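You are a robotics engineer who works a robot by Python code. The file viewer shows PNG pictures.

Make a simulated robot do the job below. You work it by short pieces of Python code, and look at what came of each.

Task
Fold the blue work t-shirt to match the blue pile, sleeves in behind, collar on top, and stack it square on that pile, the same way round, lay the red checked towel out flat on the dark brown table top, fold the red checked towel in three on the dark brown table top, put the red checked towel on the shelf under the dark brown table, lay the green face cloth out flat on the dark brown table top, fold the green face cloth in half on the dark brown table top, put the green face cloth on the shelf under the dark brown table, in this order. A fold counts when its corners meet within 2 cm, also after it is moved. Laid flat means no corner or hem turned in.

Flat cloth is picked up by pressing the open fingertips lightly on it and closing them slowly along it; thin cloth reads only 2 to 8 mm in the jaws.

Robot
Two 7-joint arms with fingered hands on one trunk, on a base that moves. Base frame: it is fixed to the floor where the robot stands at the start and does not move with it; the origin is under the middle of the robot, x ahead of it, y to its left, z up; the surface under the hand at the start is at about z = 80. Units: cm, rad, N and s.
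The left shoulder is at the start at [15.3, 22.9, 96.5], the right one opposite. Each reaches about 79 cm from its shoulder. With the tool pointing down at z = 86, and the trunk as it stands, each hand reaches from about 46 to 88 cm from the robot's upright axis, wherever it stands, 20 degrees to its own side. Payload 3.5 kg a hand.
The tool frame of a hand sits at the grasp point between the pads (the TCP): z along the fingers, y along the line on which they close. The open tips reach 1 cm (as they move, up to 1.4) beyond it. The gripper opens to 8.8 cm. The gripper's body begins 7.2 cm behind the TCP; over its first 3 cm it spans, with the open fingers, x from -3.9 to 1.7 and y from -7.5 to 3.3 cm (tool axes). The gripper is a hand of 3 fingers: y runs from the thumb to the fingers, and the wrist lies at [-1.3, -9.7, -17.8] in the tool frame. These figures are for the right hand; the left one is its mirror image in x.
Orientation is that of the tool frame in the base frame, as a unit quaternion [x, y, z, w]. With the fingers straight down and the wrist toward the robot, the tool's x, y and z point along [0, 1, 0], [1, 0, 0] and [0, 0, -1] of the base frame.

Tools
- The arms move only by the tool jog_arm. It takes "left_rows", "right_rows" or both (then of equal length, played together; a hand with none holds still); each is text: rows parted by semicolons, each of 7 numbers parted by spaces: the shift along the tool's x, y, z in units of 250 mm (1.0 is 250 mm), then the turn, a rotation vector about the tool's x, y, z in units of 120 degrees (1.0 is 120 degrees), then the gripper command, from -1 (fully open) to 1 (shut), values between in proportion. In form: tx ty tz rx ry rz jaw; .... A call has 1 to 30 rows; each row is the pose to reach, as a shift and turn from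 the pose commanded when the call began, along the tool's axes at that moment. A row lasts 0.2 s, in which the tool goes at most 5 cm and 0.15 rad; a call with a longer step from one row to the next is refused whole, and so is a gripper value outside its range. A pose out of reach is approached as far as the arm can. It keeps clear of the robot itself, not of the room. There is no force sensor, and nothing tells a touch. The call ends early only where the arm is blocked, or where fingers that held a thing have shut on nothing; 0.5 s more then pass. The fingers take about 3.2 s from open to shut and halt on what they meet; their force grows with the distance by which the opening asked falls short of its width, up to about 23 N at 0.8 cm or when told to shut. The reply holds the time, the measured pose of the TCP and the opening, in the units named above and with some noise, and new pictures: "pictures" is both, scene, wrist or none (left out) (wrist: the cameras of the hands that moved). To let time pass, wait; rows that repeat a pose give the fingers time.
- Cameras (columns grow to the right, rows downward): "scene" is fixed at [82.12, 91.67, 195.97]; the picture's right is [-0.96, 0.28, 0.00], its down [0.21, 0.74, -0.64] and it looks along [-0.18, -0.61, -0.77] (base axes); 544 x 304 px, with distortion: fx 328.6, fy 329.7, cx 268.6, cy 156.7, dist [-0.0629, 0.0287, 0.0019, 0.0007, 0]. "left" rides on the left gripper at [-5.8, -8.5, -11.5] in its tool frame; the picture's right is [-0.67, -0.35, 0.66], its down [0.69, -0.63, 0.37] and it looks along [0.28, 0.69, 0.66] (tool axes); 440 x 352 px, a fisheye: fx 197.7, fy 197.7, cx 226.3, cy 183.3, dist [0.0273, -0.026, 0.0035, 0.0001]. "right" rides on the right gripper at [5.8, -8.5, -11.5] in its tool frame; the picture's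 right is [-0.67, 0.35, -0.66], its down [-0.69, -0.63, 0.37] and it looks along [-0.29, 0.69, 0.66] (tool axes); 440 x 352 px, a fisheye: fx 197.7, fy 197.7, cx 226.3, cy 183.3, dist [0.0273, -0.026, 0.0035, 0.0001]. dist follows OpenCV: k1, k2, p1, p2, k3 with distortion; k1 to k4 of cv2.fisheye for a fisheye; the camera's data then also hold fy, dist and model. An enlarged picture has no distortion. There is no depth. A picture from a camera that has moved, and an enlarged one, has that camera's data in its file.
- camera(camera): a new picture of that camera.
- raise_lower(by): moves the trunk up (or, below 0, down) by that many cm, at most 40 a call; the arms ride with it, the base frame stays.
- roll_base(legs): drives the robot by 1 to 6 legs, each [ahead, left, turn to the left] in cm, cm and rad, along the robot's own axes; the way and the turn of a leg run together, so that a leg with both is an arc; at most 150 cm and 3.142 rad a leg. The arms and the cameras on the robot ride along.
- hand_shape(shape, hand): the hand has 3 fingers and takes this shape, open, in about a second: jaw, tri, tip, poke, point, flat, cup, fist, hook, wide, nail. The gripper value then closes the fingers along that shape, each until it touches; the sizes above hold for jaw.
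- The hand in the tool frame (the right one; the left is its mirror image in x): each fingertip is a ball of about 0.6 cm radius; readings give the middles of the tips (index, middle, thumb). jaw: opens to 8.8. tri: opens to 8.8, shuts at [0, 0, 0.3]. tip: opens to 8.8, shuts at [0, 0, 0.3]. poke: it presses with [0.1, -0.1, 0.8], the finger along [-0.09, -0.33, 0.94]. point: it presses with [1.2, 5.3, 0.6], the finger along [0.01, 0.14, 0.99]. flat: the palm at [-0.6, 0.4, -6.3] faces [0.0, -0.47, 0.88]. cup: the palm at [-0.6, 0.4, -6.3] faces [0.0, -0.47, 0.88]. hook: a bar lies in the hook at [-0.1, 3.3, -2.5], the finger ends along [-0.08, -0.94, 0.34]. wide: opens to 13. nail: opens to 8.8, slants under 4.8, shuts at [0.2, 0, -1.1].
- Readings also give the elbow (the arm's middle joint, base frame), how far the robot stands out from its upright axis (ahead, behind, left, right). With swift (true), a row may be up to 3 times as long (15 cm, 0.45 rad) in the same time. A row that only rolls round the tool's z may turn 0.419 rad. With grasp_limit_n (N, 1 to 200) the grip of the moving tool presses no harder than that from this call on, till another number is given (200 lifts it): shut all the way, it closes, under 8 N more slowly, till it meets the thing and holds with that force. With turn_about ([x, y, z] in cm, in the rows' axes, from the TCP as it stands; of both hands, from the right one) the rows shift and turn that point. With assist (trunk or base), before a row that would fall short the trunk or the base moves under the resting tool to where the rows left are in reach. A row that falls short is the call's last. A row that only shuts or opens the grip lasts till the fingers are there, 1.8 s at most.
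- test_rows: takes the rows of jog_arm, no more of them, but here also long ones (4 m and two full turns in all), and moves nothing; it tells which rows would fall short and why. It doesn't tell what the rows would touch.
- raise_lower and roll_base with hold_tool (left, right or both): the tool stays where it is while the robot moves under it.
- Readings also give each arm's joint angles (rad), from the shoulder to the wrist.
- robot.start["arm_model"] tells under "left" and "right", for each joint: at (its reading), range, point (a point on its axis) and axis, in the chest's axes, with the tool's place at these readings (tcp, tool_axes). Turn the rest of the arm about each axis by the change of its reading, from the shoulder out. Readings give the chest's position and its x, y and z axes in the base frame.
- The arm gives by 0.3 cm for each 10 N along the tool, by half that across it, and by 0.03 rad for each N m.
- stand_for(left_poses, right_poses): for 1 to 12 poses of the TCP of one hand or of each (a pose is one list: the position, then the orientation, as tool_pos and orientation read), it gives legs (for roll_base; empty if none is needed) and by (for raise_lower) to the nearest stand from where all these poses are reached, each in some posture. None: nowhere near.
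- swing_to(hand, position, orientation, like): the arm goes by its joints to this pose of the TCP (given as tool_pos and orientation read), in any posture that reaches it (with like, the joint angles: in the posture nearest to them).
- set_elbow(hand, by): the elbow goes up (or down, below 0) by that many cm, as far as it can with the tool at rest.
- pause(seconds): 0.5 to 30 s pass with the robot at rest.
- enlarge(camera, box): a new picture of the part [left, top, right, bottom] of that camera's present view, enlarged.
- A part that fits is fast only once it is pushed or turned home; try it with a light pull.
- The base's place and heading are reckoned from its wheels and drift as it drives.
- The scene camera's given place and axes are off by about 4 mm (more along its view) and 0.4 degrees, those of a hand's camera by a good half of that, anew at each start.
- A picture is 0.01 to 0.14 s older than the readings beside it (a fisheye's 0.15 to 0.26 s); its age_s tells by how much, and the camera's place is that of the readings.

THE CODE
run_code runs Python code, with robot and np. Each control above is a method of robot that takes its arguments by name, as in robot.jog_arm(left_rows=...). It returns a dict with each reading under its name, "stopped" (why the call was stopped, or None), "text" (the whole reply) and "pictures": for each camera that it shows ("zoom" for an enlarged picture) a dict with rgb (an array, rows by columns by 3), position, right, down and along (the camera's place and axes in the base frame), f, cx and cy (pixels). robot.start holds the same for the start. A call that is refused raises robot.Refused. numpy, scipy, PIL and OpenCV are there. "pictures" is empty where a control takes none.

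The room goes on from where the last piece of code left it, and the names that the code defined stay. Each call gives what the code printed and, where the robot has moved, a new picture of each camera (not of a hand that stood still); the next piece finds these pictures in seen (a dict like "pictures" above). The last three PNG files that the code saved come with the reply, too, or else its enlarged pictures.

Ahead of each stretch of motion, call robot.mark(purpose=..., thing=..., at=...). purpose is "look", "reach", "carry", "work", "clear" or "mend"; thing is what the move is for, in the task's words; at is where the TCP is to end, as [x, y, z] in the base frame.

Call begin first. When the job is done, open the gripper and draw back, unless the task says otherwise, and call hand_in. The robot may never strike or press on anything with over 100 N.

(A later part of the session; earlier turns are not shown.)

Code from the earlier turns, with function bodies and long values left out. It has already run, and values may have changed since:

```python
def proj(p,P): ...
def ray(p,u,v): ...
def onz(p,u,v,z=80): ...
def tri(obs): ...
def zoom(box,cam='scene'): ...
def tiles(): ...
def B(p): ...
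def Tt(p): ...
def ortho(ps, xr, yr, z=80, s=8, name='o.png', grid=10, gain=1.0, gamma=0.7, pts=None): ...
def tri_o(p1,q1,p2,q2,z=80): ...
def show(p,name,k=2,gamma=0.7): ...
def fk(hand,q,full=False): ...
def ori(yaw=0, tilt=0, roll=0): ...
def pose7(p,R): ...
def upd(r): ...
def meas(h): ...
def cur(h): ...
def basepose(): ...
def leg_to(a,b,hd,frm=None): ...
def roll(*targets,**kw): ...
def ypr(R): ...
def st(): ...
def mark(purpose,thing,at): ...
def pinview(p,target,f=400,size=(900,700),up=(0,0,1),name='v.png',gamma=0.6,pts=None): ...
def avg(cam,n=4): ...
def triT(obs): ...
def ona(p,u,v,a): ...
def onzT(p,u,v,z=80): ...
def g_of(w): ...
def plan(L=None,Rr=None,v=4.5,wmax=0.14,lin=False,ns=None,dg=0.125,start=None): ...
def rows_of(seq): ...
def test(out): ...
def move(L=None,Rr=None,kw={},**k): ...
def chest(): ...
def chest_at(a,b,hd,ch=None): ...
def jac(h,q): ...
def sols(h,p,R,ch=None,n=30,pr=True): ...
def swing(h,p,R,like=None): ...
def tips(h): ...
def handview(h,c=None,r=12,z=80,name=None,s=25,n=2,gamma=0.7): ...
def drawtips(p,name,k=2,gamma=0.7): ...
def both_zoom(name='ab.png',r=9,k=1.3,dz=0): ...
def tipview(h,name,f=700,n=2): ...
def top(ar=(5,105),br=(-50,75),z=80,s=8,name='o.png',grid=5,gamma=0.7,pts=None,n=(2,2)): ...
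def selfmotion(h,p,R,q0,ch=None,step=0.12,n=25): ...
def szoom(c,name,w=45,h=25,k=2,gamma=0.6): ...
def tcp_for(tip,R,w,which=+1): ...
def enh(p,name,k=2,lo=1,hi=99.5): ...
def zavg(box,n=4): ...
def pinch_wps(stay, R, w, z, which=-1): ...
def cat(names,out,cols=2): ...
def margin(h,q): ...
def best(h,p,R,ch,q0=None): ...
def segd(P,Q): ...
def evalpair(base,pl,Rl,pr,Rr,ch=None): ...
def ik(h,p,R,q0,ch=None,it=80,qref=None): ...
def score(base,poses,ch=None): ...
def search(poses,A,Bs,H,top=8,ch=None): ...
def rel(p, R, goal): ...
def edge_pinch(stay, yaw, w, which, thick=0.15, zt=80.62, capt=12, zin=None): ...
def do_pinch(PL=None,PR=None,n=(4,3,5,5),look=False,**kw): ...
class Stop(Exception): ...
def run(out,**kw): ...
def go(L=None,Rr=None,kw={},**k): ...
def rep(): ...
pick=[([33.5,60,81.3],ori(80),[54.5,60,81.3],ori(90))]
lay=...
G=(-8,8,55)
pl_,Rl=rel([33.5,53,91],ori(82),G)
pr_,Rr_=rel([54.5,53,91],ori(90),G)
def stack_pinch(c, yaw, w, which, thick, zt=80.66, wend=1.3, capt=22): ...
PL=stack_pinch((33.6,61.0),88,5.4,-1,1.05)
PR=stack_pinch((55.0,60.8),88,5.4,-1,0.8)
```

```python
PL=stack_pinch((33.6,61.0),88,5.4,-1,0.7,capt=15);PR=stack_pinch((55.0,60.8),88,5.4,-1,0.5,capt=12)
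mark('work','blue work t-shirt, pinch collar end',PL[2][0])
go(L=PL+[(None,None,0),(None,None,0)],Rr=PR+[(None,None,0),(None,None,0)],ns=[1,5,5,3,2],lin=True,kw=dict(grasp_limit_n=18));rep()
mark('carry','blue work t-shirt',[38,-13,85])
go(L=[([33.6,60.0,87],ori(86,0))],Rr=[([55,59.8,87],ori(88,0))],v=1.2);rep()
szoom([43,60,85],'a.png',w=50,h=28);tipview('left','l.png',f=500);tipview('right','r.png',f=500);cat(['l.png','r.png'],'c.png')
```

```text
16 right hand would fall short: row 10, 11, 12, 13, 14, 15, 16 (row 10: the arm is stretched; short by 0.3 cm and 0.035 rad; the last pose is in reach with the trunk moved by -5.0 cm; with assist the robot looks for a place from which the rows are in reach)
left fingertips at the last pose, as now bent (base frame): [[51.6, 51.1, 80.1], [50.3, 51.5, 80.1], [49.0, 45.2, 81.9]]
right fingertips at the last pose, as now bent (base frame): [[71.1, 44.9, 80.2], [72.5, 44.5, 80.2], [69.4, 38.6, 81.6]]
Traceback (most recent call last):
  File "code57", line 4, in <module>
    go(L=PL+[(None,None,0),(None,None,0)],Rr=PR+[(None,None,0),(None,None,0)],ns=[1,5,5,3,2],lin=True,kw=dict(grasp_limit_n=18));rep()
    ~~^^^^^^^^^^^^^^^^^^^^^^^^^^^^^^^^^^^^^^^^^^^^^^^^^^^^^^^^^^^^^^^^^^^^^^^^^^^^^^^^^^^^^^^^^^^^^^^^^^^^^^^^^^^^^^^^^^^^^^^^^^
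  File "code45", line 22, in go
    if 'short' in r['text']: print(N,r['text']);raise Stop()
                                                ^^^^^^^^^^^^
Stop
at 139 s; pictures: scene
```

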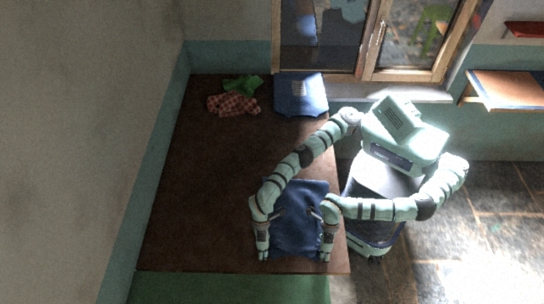

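```python
PR=stack_pinch((55.0,60.7),88,5.4,-1,0.5,capt=6.8)
mark('work','blue work t-shirt, pinch collar end',PL[2][0])
go(L=PL+[(None,None,0),(None,None,0)],Rr=PR+[(None,None,0),(None,None,0)],ns=[1,5,5,3,2],lin=True,kw=dict(grasp_limit_n=18));rep()
mark('carry','blue work t-shirt',[38,-13,85])
go(L=[([33.6,60.0,87],ori(86,0))],Rr=[([55,59.8,87],ori(88,0))],v=1.2);rep()
szoom([43,60,85],'a.png',w=50,h=28);tipview('left','l.png',f=500);tipview('right','r.png',f=500);cat(['l.png','r.png'],'c.png')
```

```text
16 rows; err {'left': array([ 0.  , -0.04,  0.31]), 'right': array([0.15, 0.13, 0.33])} w {'left': 0.82, 'right': 0.85}
   left [33.6  60.96 81.54] cmd z 81.23 ytr [ 87.9 -14.8  -0.1] tipz [81.05 81.11 81.63] [[-0.48, 0.81, 0.29], [0.95, 0.82, 0.23], [-0.11, -0.58, 0.06]] w 0.82
   right [55.15 60.83 81.39] cmd z 81.06 ytr [88.1 -6.6  0.1] tipz [81.01 80.96 81.44] [[0.49, 0.86, 0.28], [-0.95, 0.98, 0.32], [0.14, -0.52, 0.01]] w 0.85
6 rows; err {'left': array([ 0.1 , -0.04,  0.01]), 'right': array([ 0.02, -0.11,  0.04])} w {'left': 0.54, 'right': 0.61}
   left [33.7  59.96 87.01] cmd z 87.00 ytr [85.8 -0.   0.1] tipz [86.69 86.79 86.95] [[-0.45, 0.88, 0.32], [0.96, 0.73, 0.22], [-0.11, -0.58, 0.06]] w 0.54
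   right [55.02 59.69 87.04] cmd z 87.00 ytr [88.  -0.1 -0. ] tipz [86.78 86.75 86.99] [[0.08, 0.78, 0.26], [-0.86, 0.94, 0.29], [-0.11, -0.43, 0.05]] w 0.61
at 146 s; pictures: scene, right, left, a.png, c.png
```

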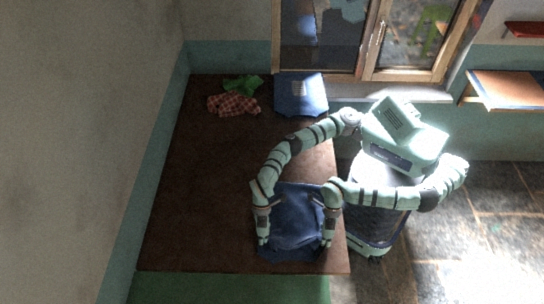

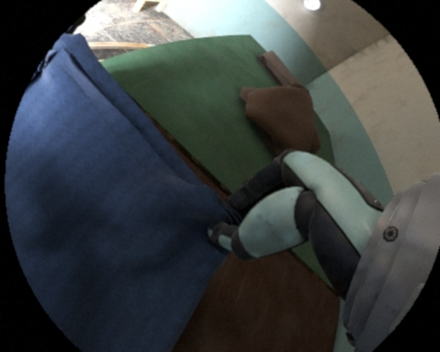

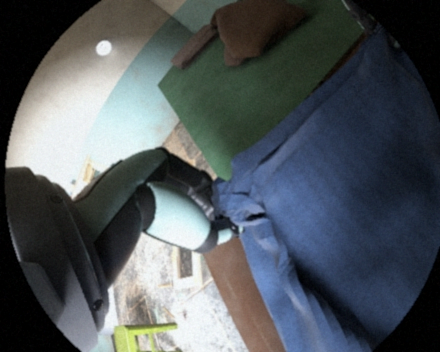

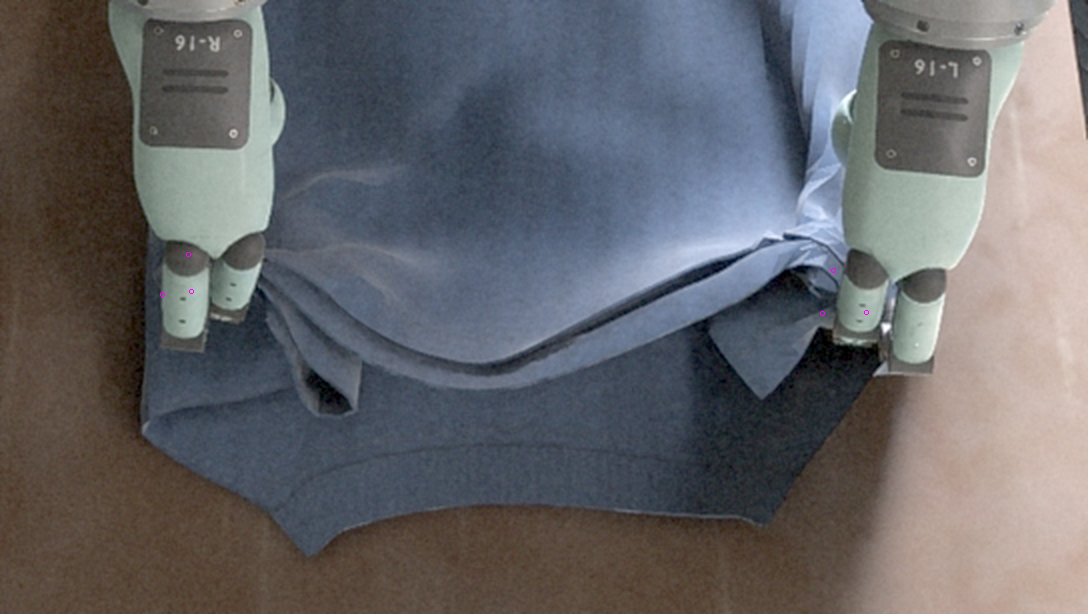

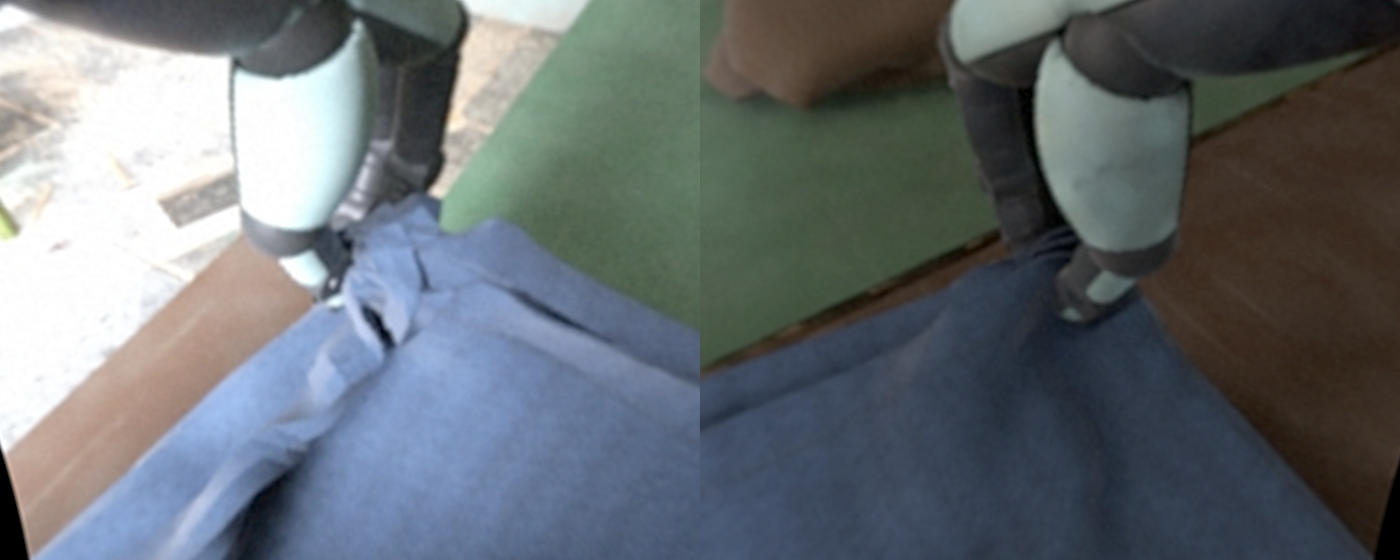

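```python
u,v=proj(robot.start['pictures']['scene'],B([32,61,85]))
enh(zavg([u-26,v-16,u+26,v+14],6),'a.png',k=2)
p=avg('right',5);pinview(p,[33,60,85],f=900,size=(800,600),name='r.png',gamma=0.6,pts=tips('left'));
for b in[(-8,13,52),(-6,14,50),(-6,16,48),(-4,14,50)]:
    evalpair(b,[33.6,61,81.5],ori(88,-25),[55,60.8,81.3],ori(88,-24))
```

```text
(-8, 13, 52) L e0.0 m0.61 [ 2.2  0.5 -1.5  1.1  2.3 -1.9  2.3] [  4.  61. 102.] | R e1.6 m0.00 [ 2.1  0.4 -0.7  0.   1.6 -1.8 -0. ] [ 36.  36. 100.] d20
(-6, 14, 50) L e0.0 m0.59 [ 2.2  0.6 -1.6  1.3  2.3 -1.8  2.4] [  4.  64. 104.] | R e0.1 m0.16 [ 2.1  0.5 -1.1  0.2  2.1 -1.8  0.1] [39. 36. 99.] d21
(-6, 16, 48) L e0.0 m0.56 [ 2.3  0.7 -1.6  1.4  2.3 -1.8  2.4] [  5.  66. 105.] | R e0.0 m0.45 [ 2.   0.6 -1.   0.5  2.  -1.9  0.2] [43. 34. 97.] d21
(-4, 14, 50) L e0.0 m0.59 [ 2.2  0.7 -1.6  1.4  2.3 -1.8  2.4] [  4.  65. 105.] | R e0.0 m0.53 [ 2.   0.6 -1.   0.6  2.  -1.9  0.3] [45. 33. 97.] d21
at 146 s; pictures: a.png, r.png
```

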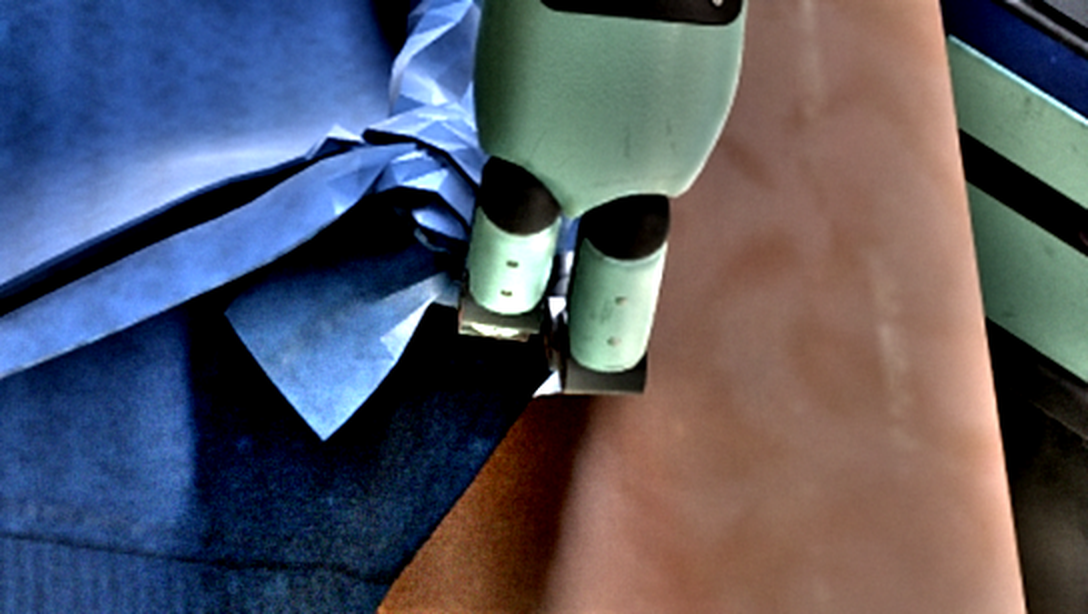

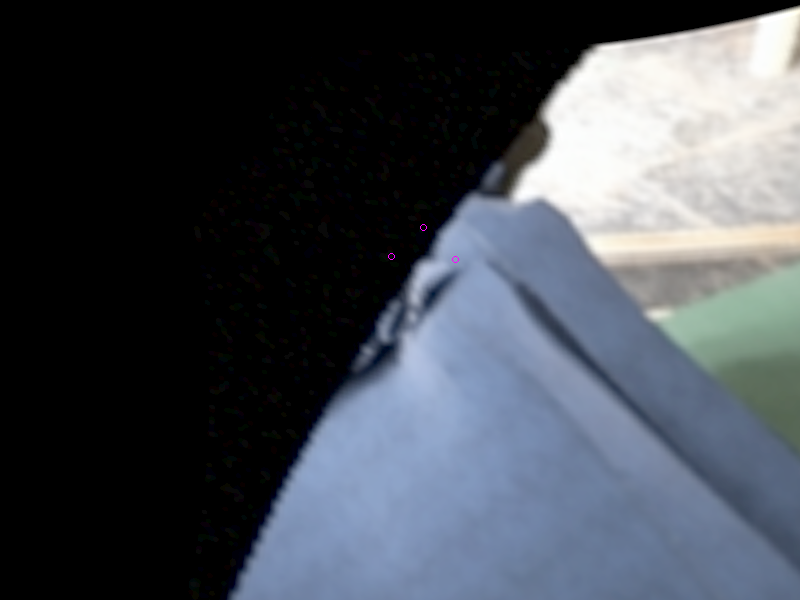

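```python
mark('mend','blue work t-shirt, far shoulder',[55,62,81.5])
roll((-5,17,48),hold_tool='both');st()
top(ar=(25,62),br=(45,72),s=28,n=(1,1),z=80.2,grid=2);drawtips(zavg([245,215,305,265],3),'a.png',k=1.6,gamma=0.55)
```

```text
roll [[9.29, 3.46, -0.1017]] stopped None base [-5.  17.5 48.2]
left p [33.57 60.07 87.05] ytr [86.3  0.1  0.1] w 0.54 q [ 2.55  0.6  -1.76  1.64  2.23 -1.96  2.78] elb [  6.  63. 112.] tips [[-0.45, 0.88, 0.32], [0.96, 0.73, 0.22], [-0.11, -0.58, 0.06]]
right p [54.85 59.87 87.02] ytr [88.4  0.1  0. ] w 0.61 q [ 1.8   1.03 -0.92  1.34  1.94 -1.45  0.42] elb [52. 22. 97.] tips [[0.08, 0.78, 0.26], [-0.86, 0.94, 0.29], [-0.11, -0.43, 0.05]]
t 149.2 base [-5.  17.5 48.2] chest [ 1.8 24.7 95.1] bow 0.426 travel [-5.3, 40.1]
at 149 s; pictures: scene, o.png, a.png
```

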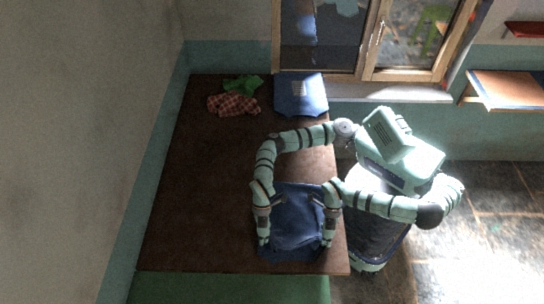

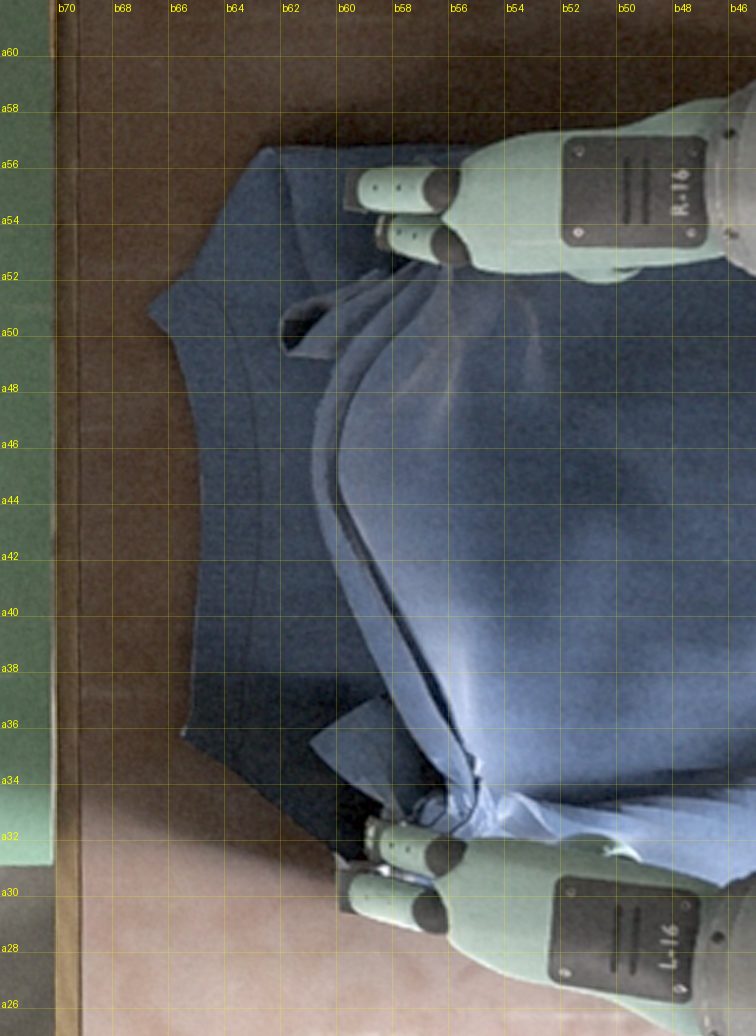

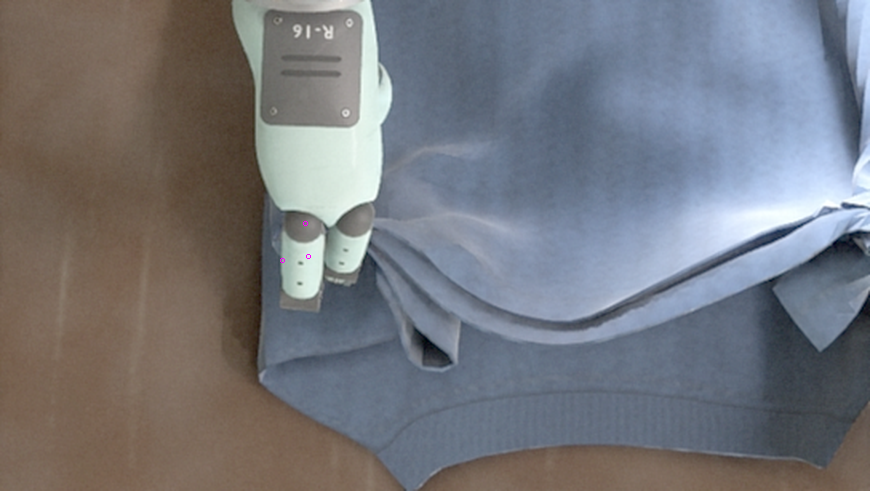

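```python
PR=stack_pinch((55.1,62.1),88,5.5,-1,0.95,zt=80.52,capt=22)
go(L=[([33.6,60.6,84.5],),(None,),(None,),(None,)],Rr=[([55.1,59.6,82.6],ori(88,-4)),([55.1,60.9,82.7],ori(88,-5),3.0),([55.1,62.1,82.6],PR[0][1],5.5),PR[0]],ns=[4,6,5,3],lin=True);rep()
drawtips(zavg([245,215,305,265],3),'a.png',k=1.6,gamma=0.55);tipview('right','r.png',f=600,n=3);
```

```text
18 rows; err {'left': array([-0.02,  0.1 , -0.02]), 'right': array([-0.17,  0.14,  0.19])} w {'left': 0.54, 'right': 5.37}
   left [33.58 60.7  84.48] cmd z 84.50 ytr [86.3  0.1  0.1] tipz [84.16 84.26 84.42] [[-0.45, 0.88, 0.32], [0.96, 0.73, 0.22], [-0.11, -0.58, 0.06]] w 0.54
   right [54.93 62.24 81.43] cmd z 81.24 ytr [88.5 -7.7 -0.1] tipz [80.69 80.8  81.64] [[0.54, 3.29, 0.3], [-0.95, 3.24, 0.2], [0.05, -3.4, 0.25]] w 5.37
at 154 s; pictures: scene, right, left, a.png, r.png
```

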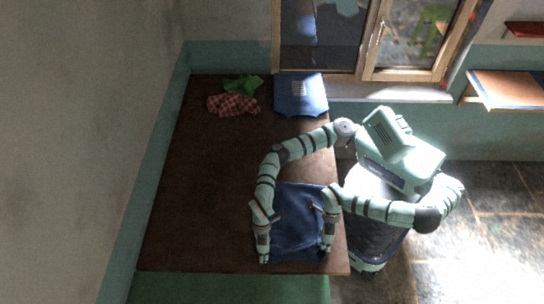

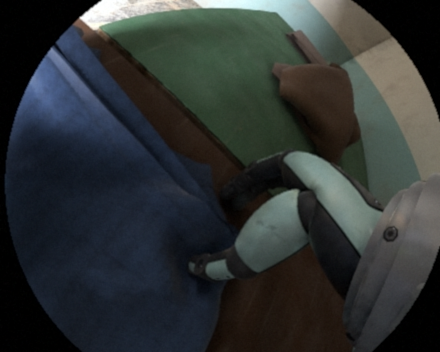

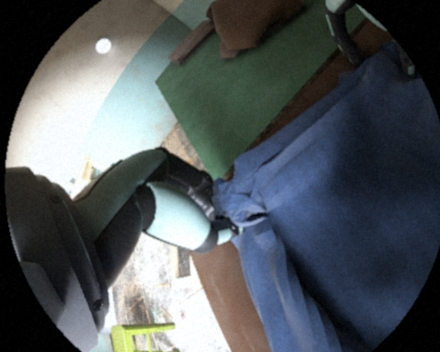

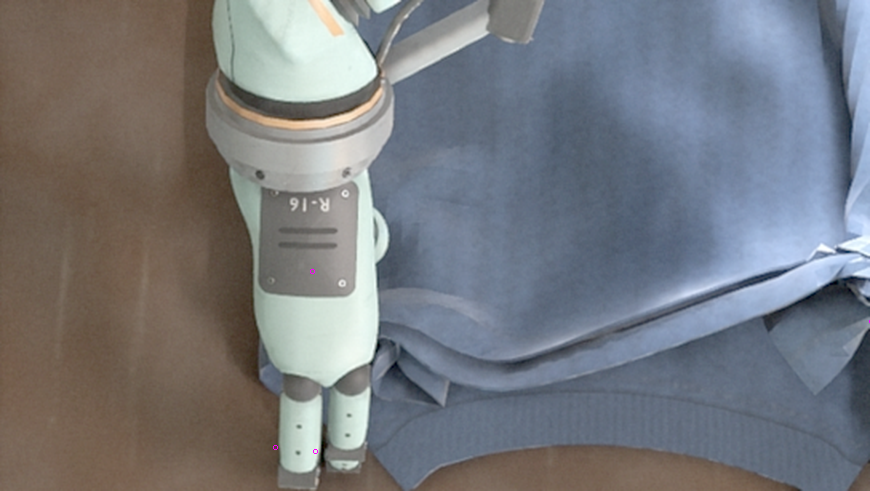

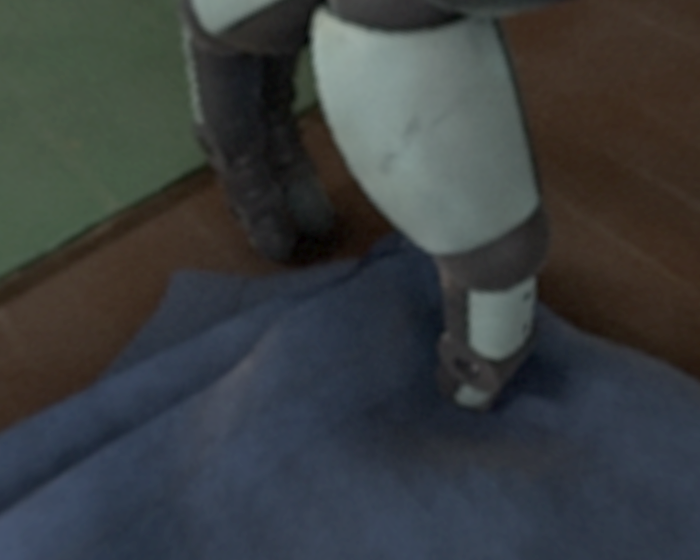

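```python
PR=stack_pinch((55.1,62.1),88,5.5,-1,0.88,zt=80.5,capt=22)
go(Rr=[PR[1]],ns=[6],lin=True);rep();tipview('right','r0.png',f=600,n=3);
go(Rr=[PR[2],(None,None,0),(None,None,0)],ns=[6,3,2],lin=True);rep();tipview('right','r1.png',f=600,n=3);cat(['r0.png','r1.png'],'c.png')
drawtips(zavg([245,220,305,270],3),'a.png',k=1.6,gamma=0.55)
```

```text
6 rows; err {'right': array([-0.19,  0.15,  0.17])} w {'right': 3.4}
   left [33.56 60.71 84.5 ] cmd z 84.50 ytr [86.3  0.1  0.1] tipz [84.18 84.28 84.44] [[-0.45, 0.88, 0.32], [0.96, 0.73, 0.22], [-0.11, -0.58, 0.06]] w 0.54
   right [54.91 62.25 81.36] cmd z 81.19 ytr [ 88.4 -10.6   0.1] tipz [80.68 80.6  81.62] [[0.48, 2.04, 0.31], [-0.96, 2.2, 0.36], [-0.04, -2.49, 0.2]] w 3.4
11 rows; err {'right': array([-0.18,  0.15,  0.14])} w {'right': 1.16}
   left [33.55 60.73 84.5 ] cmd z 84.50 ytr [86.3  0.1  0.1] tipz [84.18 84.28 84.44] [[-0.45, 0.88, 0.32], [0.96, 0.73, 0.22], [-0.11, -0.58, 0.06]] w 0.54
   right [54.92 62.25 81.31] cmd z 81.17 ytr [ 88.4 -20.   -0.2] tipz [80.7  80.84 81.46] [[0.52, 0.87, 0.33], [-0.94, 0.97, 0.15], [0.03, -0.72, 0.1]] w 1.16
at 159 s; pictures: scene, right, c.png, a.png
```

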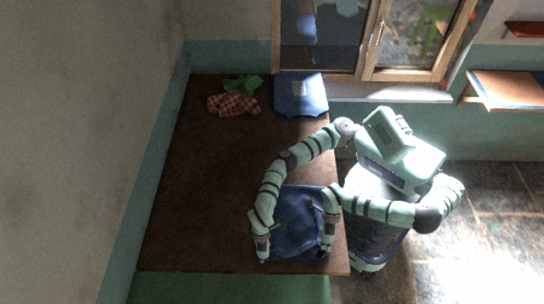

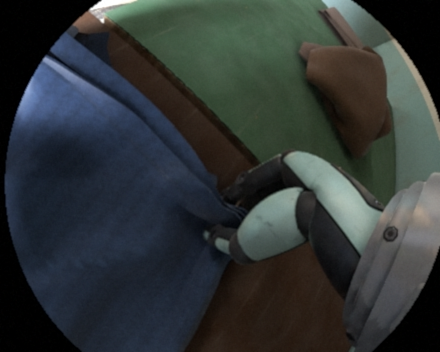

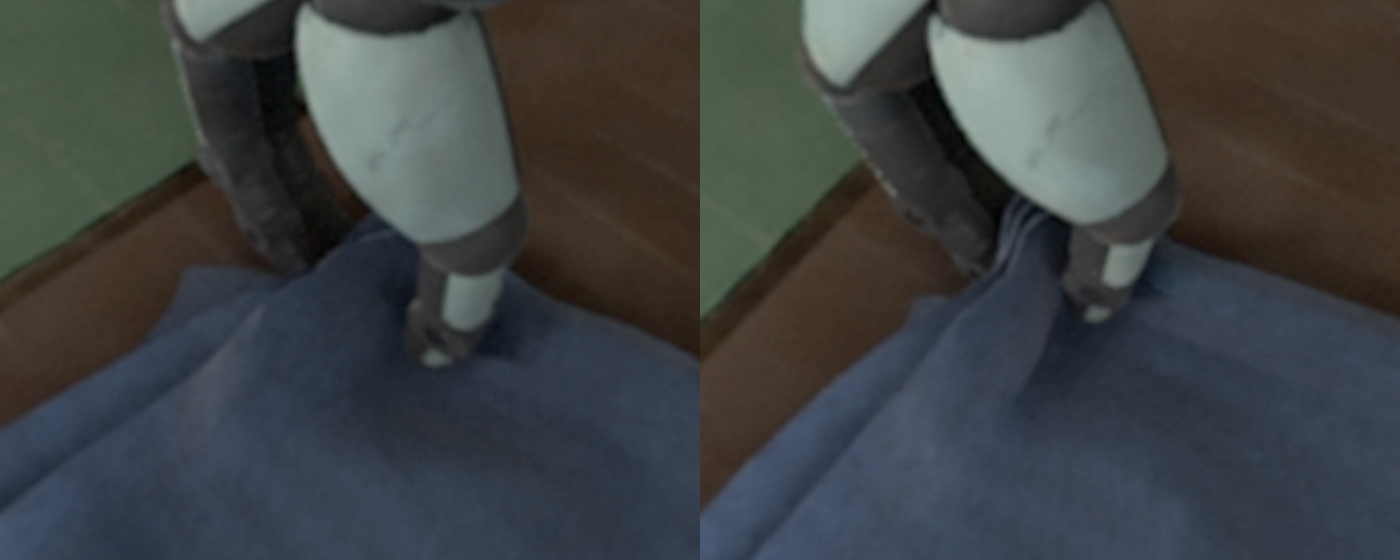

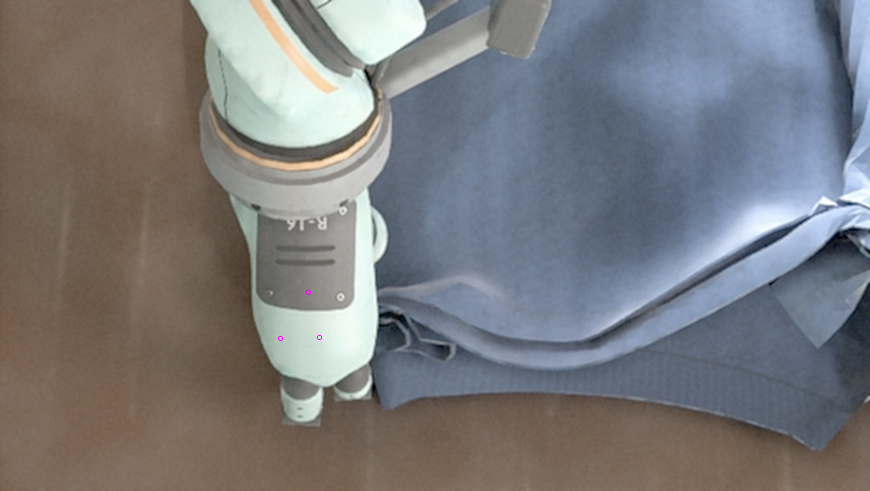

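```python
mark('carry','blue work t-shirt',[38,-13,85])
go(L=[([33.6,60.0,91],ori(80,0))],Rr=[([55,60.5,91],ori(88,-3))],v=1.6);rep()
szoom([43,60,88],'a.png',w=50,h=28);
```

```text
7 rows; err {'left': array([ 0.04,  0.13, -0.02]), 'right': array([-0.1 ,  0.11,  0.01])} w {'left': 0.54, 'right': 0.95}
   left [33.64 60.13 90.98] cmd z 91.00 ytr [80.2 -0.   0.1] tipz [90.66 90.76 90.92] [[-0.45, 0.88, 0.32], [0.96, 0.73, 0.22], [-0.11, -0.58, 0.06]] w 0.54
   right [54.9  60.61 91.01] cmd z 91.00 ytr [88.5 -3.  -0.1] tipz [90.65 90.67 90.97] [[0.64, 0.87, 0.31], [-0.91, 0.96, 0.29], [0.1, -0.69, 0.08]] w 0.95
at 161 s; pictures: scene, right, left, a.png
```

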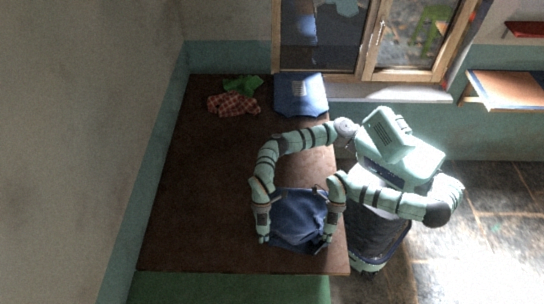

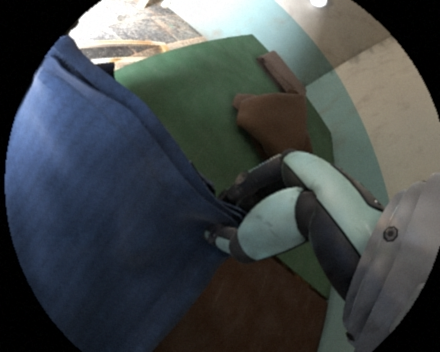

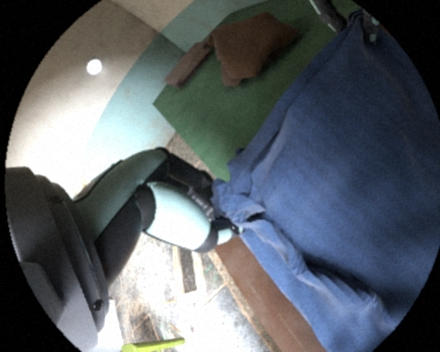

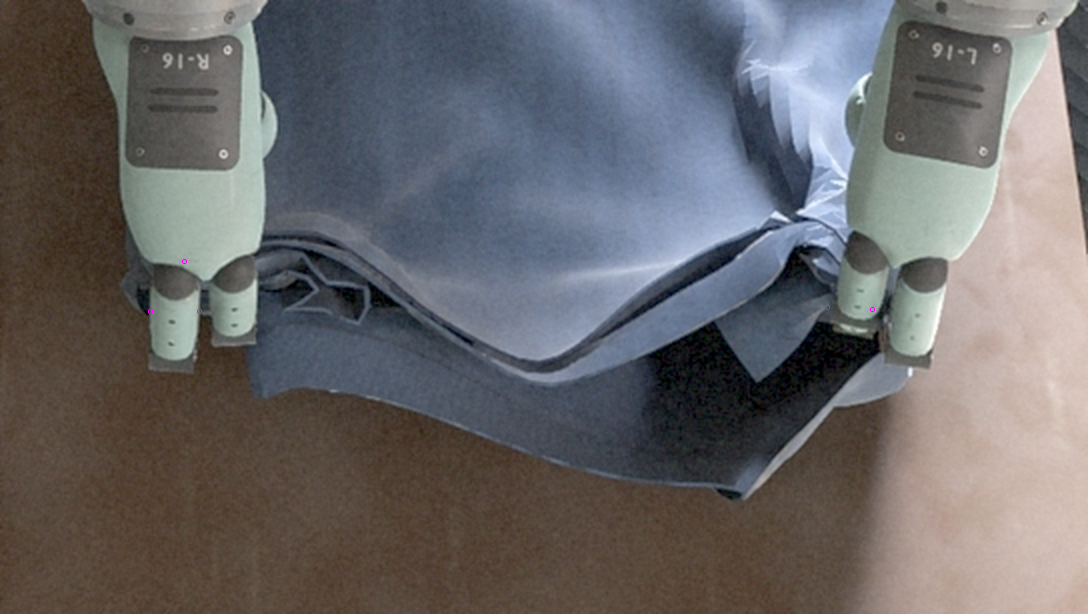

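```python
def pair(c,yaw,sep,tilt=0,toe=0,z=None):
    # c centre, yaw = heading the packet faces (table frame); returns left and right waypoints
    l=np.array([-np.sin(np.radians(yaw)),np.cos(np.radians(yaw)),0]);c=np.array(c,float)
    return (c+l*sep/2,ori(yaw-toe,tilt)),(c-l*sep/2,ori(yaw+toe,tilt))
W=[pair([44.3,56,101],88,22.2,12,8),pair([44.5,50,111],78,22.4,26,8),pair([44.5,48,117.5],62,22.4,36,6)]
for a,b in W: evalpair(tuple(basepose().round(1)),a[0],a[1],b[0],b[1])
go(L=[w[0] for w in W],Rr=[w[1] for w in W],v=2.6,wmax=0.1);st()
szoom([44.5,50,103],'a.png',w=70,h=40);
```

```text
(np.float64(-5.0), np.float64(17.5), np.float64(48.2)) L e0.0 m0.04 [ 2.9  0.5 -1.9  1.5  2.4 -2.   2.6] [  4.  55. 120.] | R e0.0 m0.68 [ 1.9  1.1 -0.7  1.3  2.2 -1.6  0.3] [ 52.  20. 100.] d22
(np.float64(-5.0), np.float64(17.5), np.float64(48.2)) L e0.0 m0.00 [ 3.   0.5 -1.6  1.5  2.3 -2.3  2.6] [  3.  53. 122.] | R e0.0 m0.67 [ 1.9  1.4 -0.6  1.5  2.2 -1.5  0.4] [ 52.  11. 103.] d22
(np.float64(-5.0), np.float64(17.5), np.float64(48.2)) L e0.0 m0.03 [ 2.9  0.6 -1.5  1.5  2.  -2.1  2.2] [  1.  56. 122.] | R e0.0 m0.75 [ 2.1  1.7 -0.7  1.8  2.  -1.3  0.8] [ 50.   5. 106.] d22
13 rows; err {'left': array([ 0.1 ,  0.08, -0.02]), 'right': array([ 0.08,  0.06, -0.08])} w {'left': 0.31, 'right': 0.34}
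left p [ 34.71  53.33 117.48] ytr [56.3 36.   0.2] w 0.31 q [ 2.83  0.62 -1.31  1.54  1.97 -2.31  2.33] elb [  2.  57. 120.] tips [[-0.06, 1.05, 0.37], [0.98, 0.69, 0.33], [0.01, -0.49, 0.19]]
right p [ 54.47  42.8  117.42] ytr [68.1 36.3  0.3] w 0.34 q [ 2.    1.63 -0.59  1.77  1.95 -1.4   0.85] elb [ 50.   5. 105.] tips [[1.09, 0.59, 0.29], [-0.82, 0.87, 0.38], [0.15, -0.73, 0.17]]
t 165.8 base [-5.  17.5 48.2] chest [ 1.7 24.6 95.2] bow 0.425 travel [-5.3, 40.1]
at 166 s; pictures: scene, right, left, a.png
```

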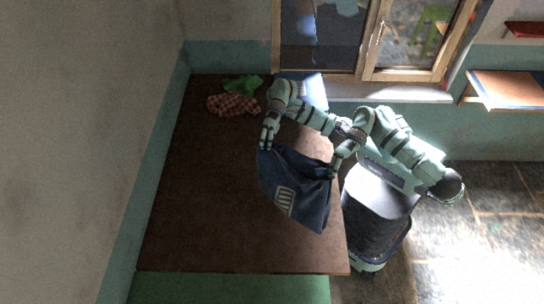

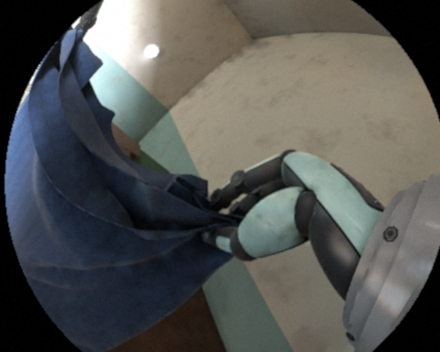

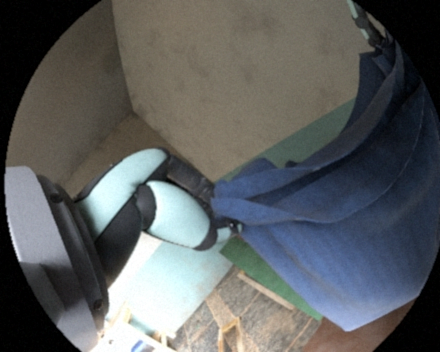

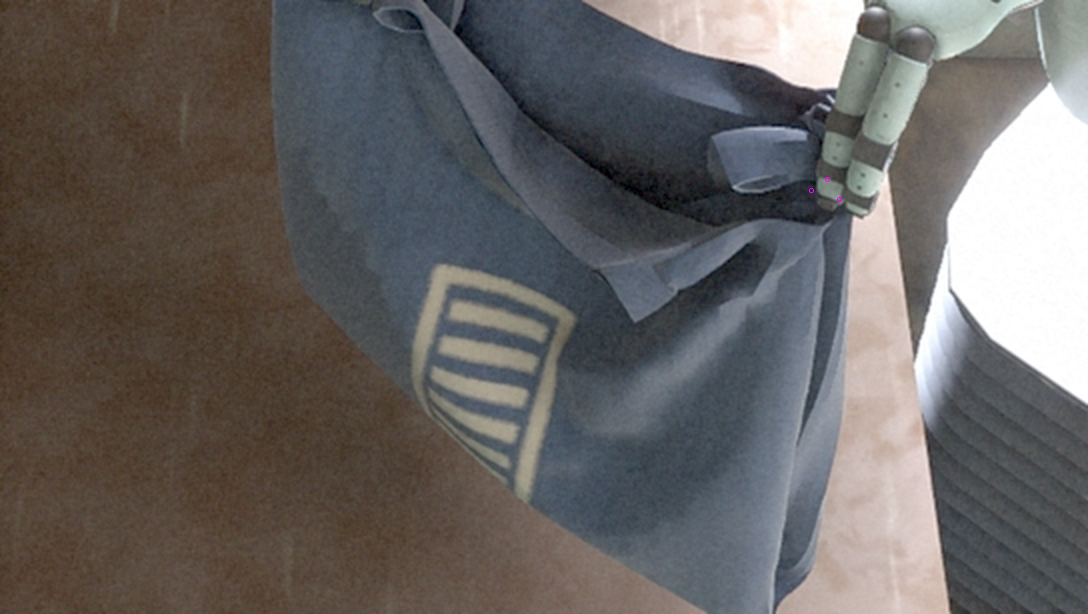

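```python
ps=zavg([240,135,350,240],3);show(ps,'a.png',k=2,gamma=0.6)
pl_=avg('left',4);vl=pinview(pl_,[46,48,100],f=330,size=(800,700),name='l.png',gamma=0.6)
pr_=avg('right',4);vr=pinview(pr_,[43,49,102],f=330,size=(800,700),name='r.png',gamma=0.6)
```

```text
at 167 s; pictures: a.png, l.png, r.png
```

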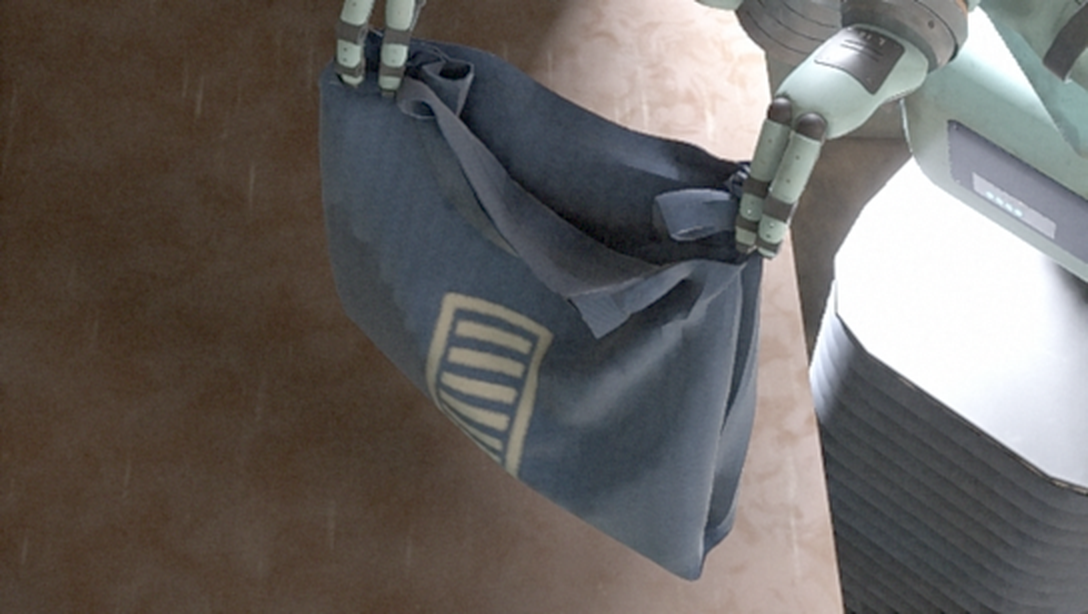

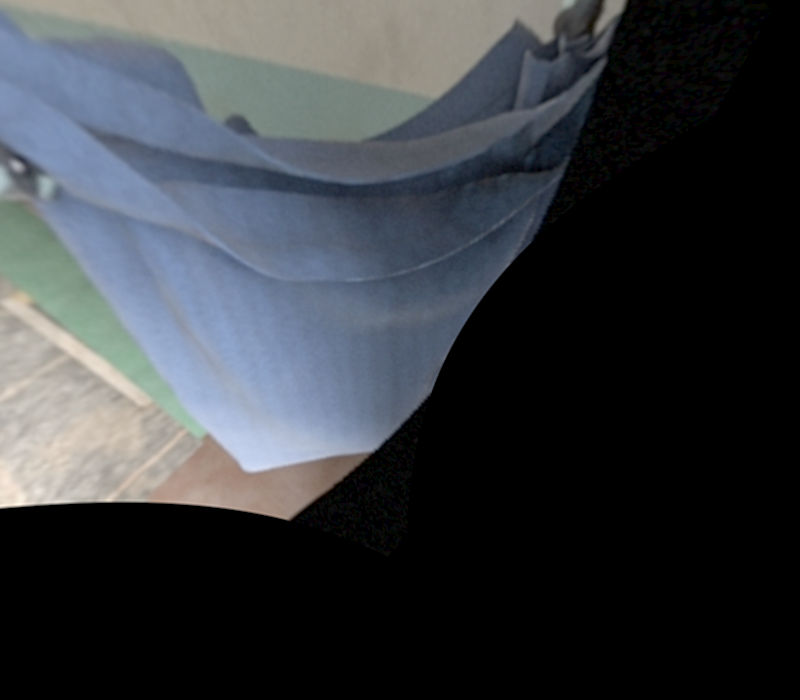

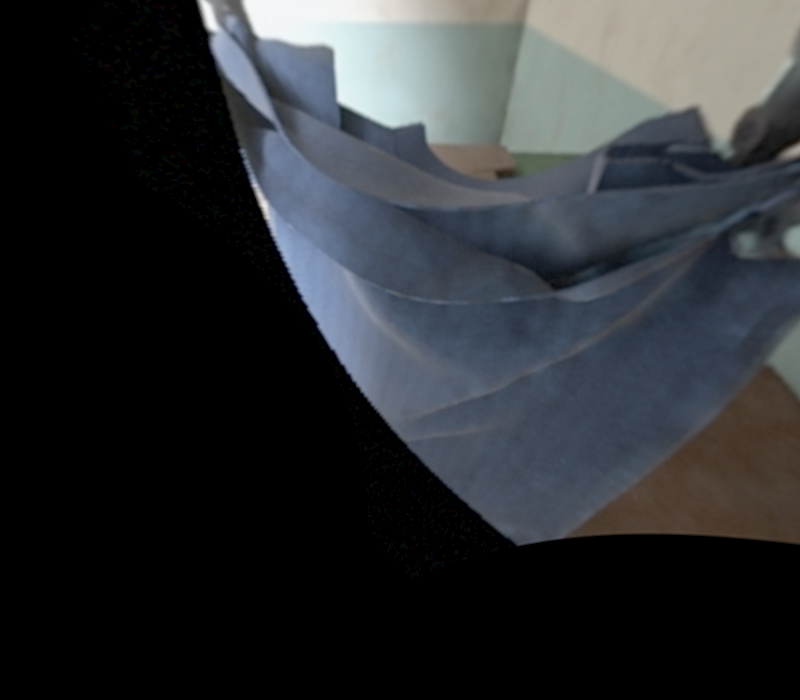

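```python
print(triT([(ps,697/2,577/2),(vl,247,470)]),triT([(ps,345/2,315/2),(vr,535,548)]))
for b in[(-6,20,-55),(-6,22,-58),(-8,18,-52)]:
    a,c=pair([39,-41,117],-80,24,36,-10);evalpair(b,a[0],a[1],c[0],c[1])
    a,c=pair([39,-41,117],-90,24,36,0);evalpair(b,a[0],ori(-85,36),c[0],ori(-65,36))
```

```text
(array([33. , 57.8, 87.4]), [0.56, 0.56]) (array([55.8, 38.8, 87.4]), [0.04, 0.04])
(-6, 20, -55) L e0.0 m0.63 [ 2.3  0.8 -1.   0.8  1.5 -1.1  0.6] [ 42.   2. 109.] | R e0.0 m0.39 [ 2.6  0.6 -1.4  1.   1.5 -2.2  2. ] [ -0. -25. 114.] d20
(-6, 20, -55) L e0.7 m0.07 [ 2.5  0.6 -0.9  0.1  1.9 -1.1 -0.2] [ 35.  -2. 112.] | R e0.0 m0.50 [ 2.5  0.9 -1.2  1.4  1.4 -1.9  1.7] [ -7. -30. 113.] d24
(-6, 22, -58) L e0.0 m0.63 [ 2.3  0.8 -1.   0.7  1.5 -1.1  0.6] [ 41.   2. 109.] | R e0.0 m0.40 [ 2.6  0.5 -1.3  0.8  1.4 -2.1  1.9] [  0. -22. 113.] d20
(-6, 22, -58) L e1.3 m0.01 [ 2.5  0.6 -0.9  0.   1.9 -1.1 -0.2] [ 34.  -2. 112.] | R e0.0 m0.50 [ 2.5  0.8 -1.2  1.3  1.4 -1.8  1.6] [ -7. -27. 112.] d24
(-8, 18, -52) L e0.0 m0.62 [ 2.3  0.8 -1.   0.7  1.6 -1.1  0.5] [ 40.   2. 109.] | R e0.0 m0.36 [ 2.6  0.6 -1.4  1.   1.6 -2.3  2.1] [ -1. -27. 115.] d20
(-8, 18, -52) L e1.6 m0.03 [ 2.5  0.5 -0.8  0.1  2.  -1.1 -0.2] [ 34.  -2. 112.] | R e0.0 m0.48 [ 2.5  0.9 -1.2  1.4  1.5 -2.   1.8] [ -7. -32. 113.] d24
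at 167 s; pictures: none, as the robot has not moved
```

```python
mark('carry','blue work t-shirt',[39,-41,116])
roll((-4,17,-55));st()
drawtips(zavg([270,10,400,120],3),'a.png',k=2,gamma=0.6)
```

```text
roll [[1.14, -0.5, -1.8014]] stopped None base [ -3.6  16.9 -52.3]
left p [ 24.15 -28.6  117.5 ] ytr [-44.3  36.    0.1] w 0.0 q [ 2.83  0.62 -1.32  1.54  1.97 -2.31  2.33] elb [ 34.   2. 120.] tips [[-0.92, 0.69, 0.22], [0.84, 0.35, 0.1], [0.08, -0.02, 0.02]]
right p [ 10.12 -46.06 117.41] ytr [-32.2  36.3   0.1] w 0.24 q [ 2.    1.63 -0.59  1.77  1.95 -1.4   0.85] elb [-26. -35. 105.] tips [[0.15, 0.61, 0.27], [-1.05, 0.77, 0.44], [-0.73, -0.85, 0.09]]
t 172.3 base [ -3.6  16.9 -52.3] chest [ 2.   9.1 95.1] bow 0.426 travel [-5.3, 40.1]
at 172 s; pictures: scene, right, left, a.png
```

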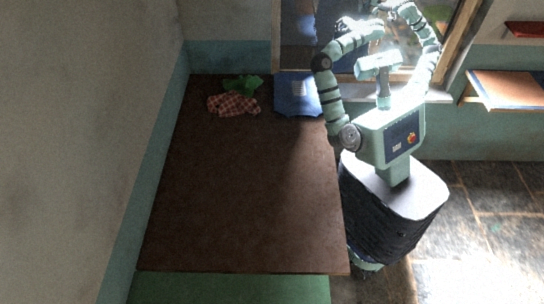

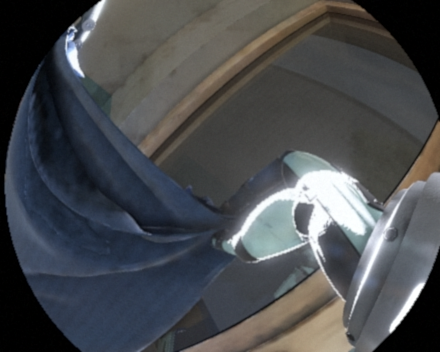

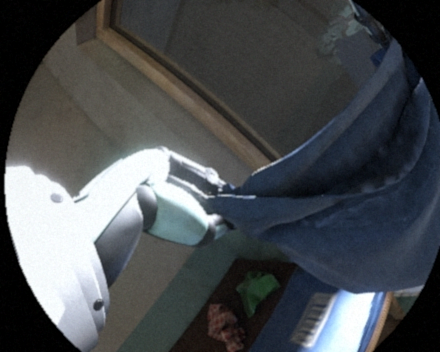

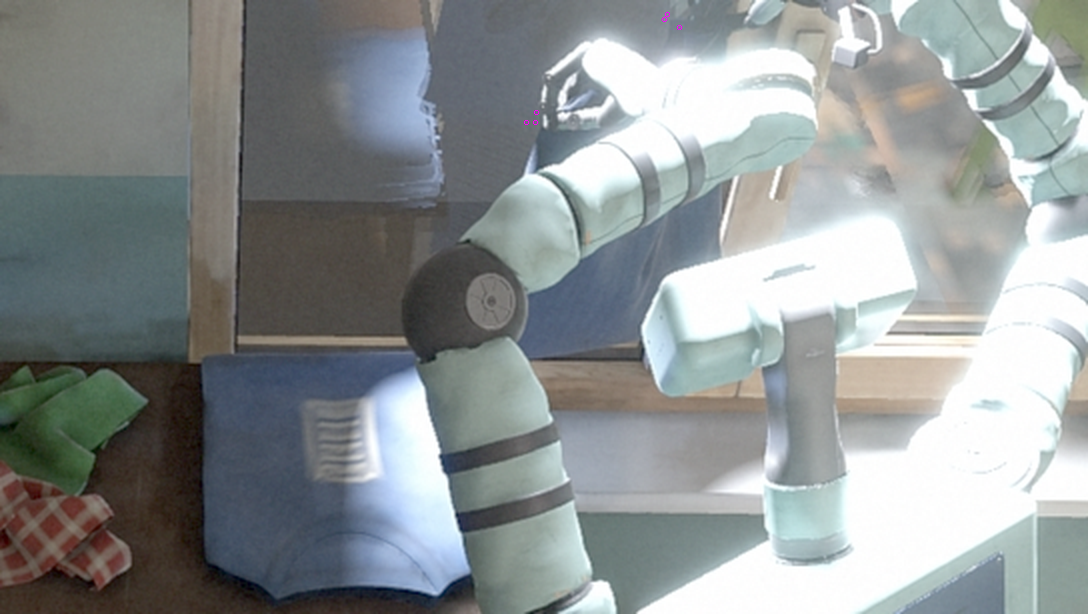

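```python
pl_=avg('left',5);pr_=avg('right',5)
pinview(pr_,[22,-32,112],f=600,size=(700,600),name='r.png',gamma=0.55,pts=tips('left'));pinview(pl_,[20,-36,113],f=450,size=(700,600),name='l.png',gamma=0.55);cat(['l.png','r.png'],'c.png')
ortho(pl_,(15,70),(-55,-5),z=82.9,s=14,grid=5,name='o.png');
show(zavg([310,0,390,50],4),'a.png',k=2,gamma=0.7)
```

```text
at 178 s; pictures: c.png, o.png, a.png
```

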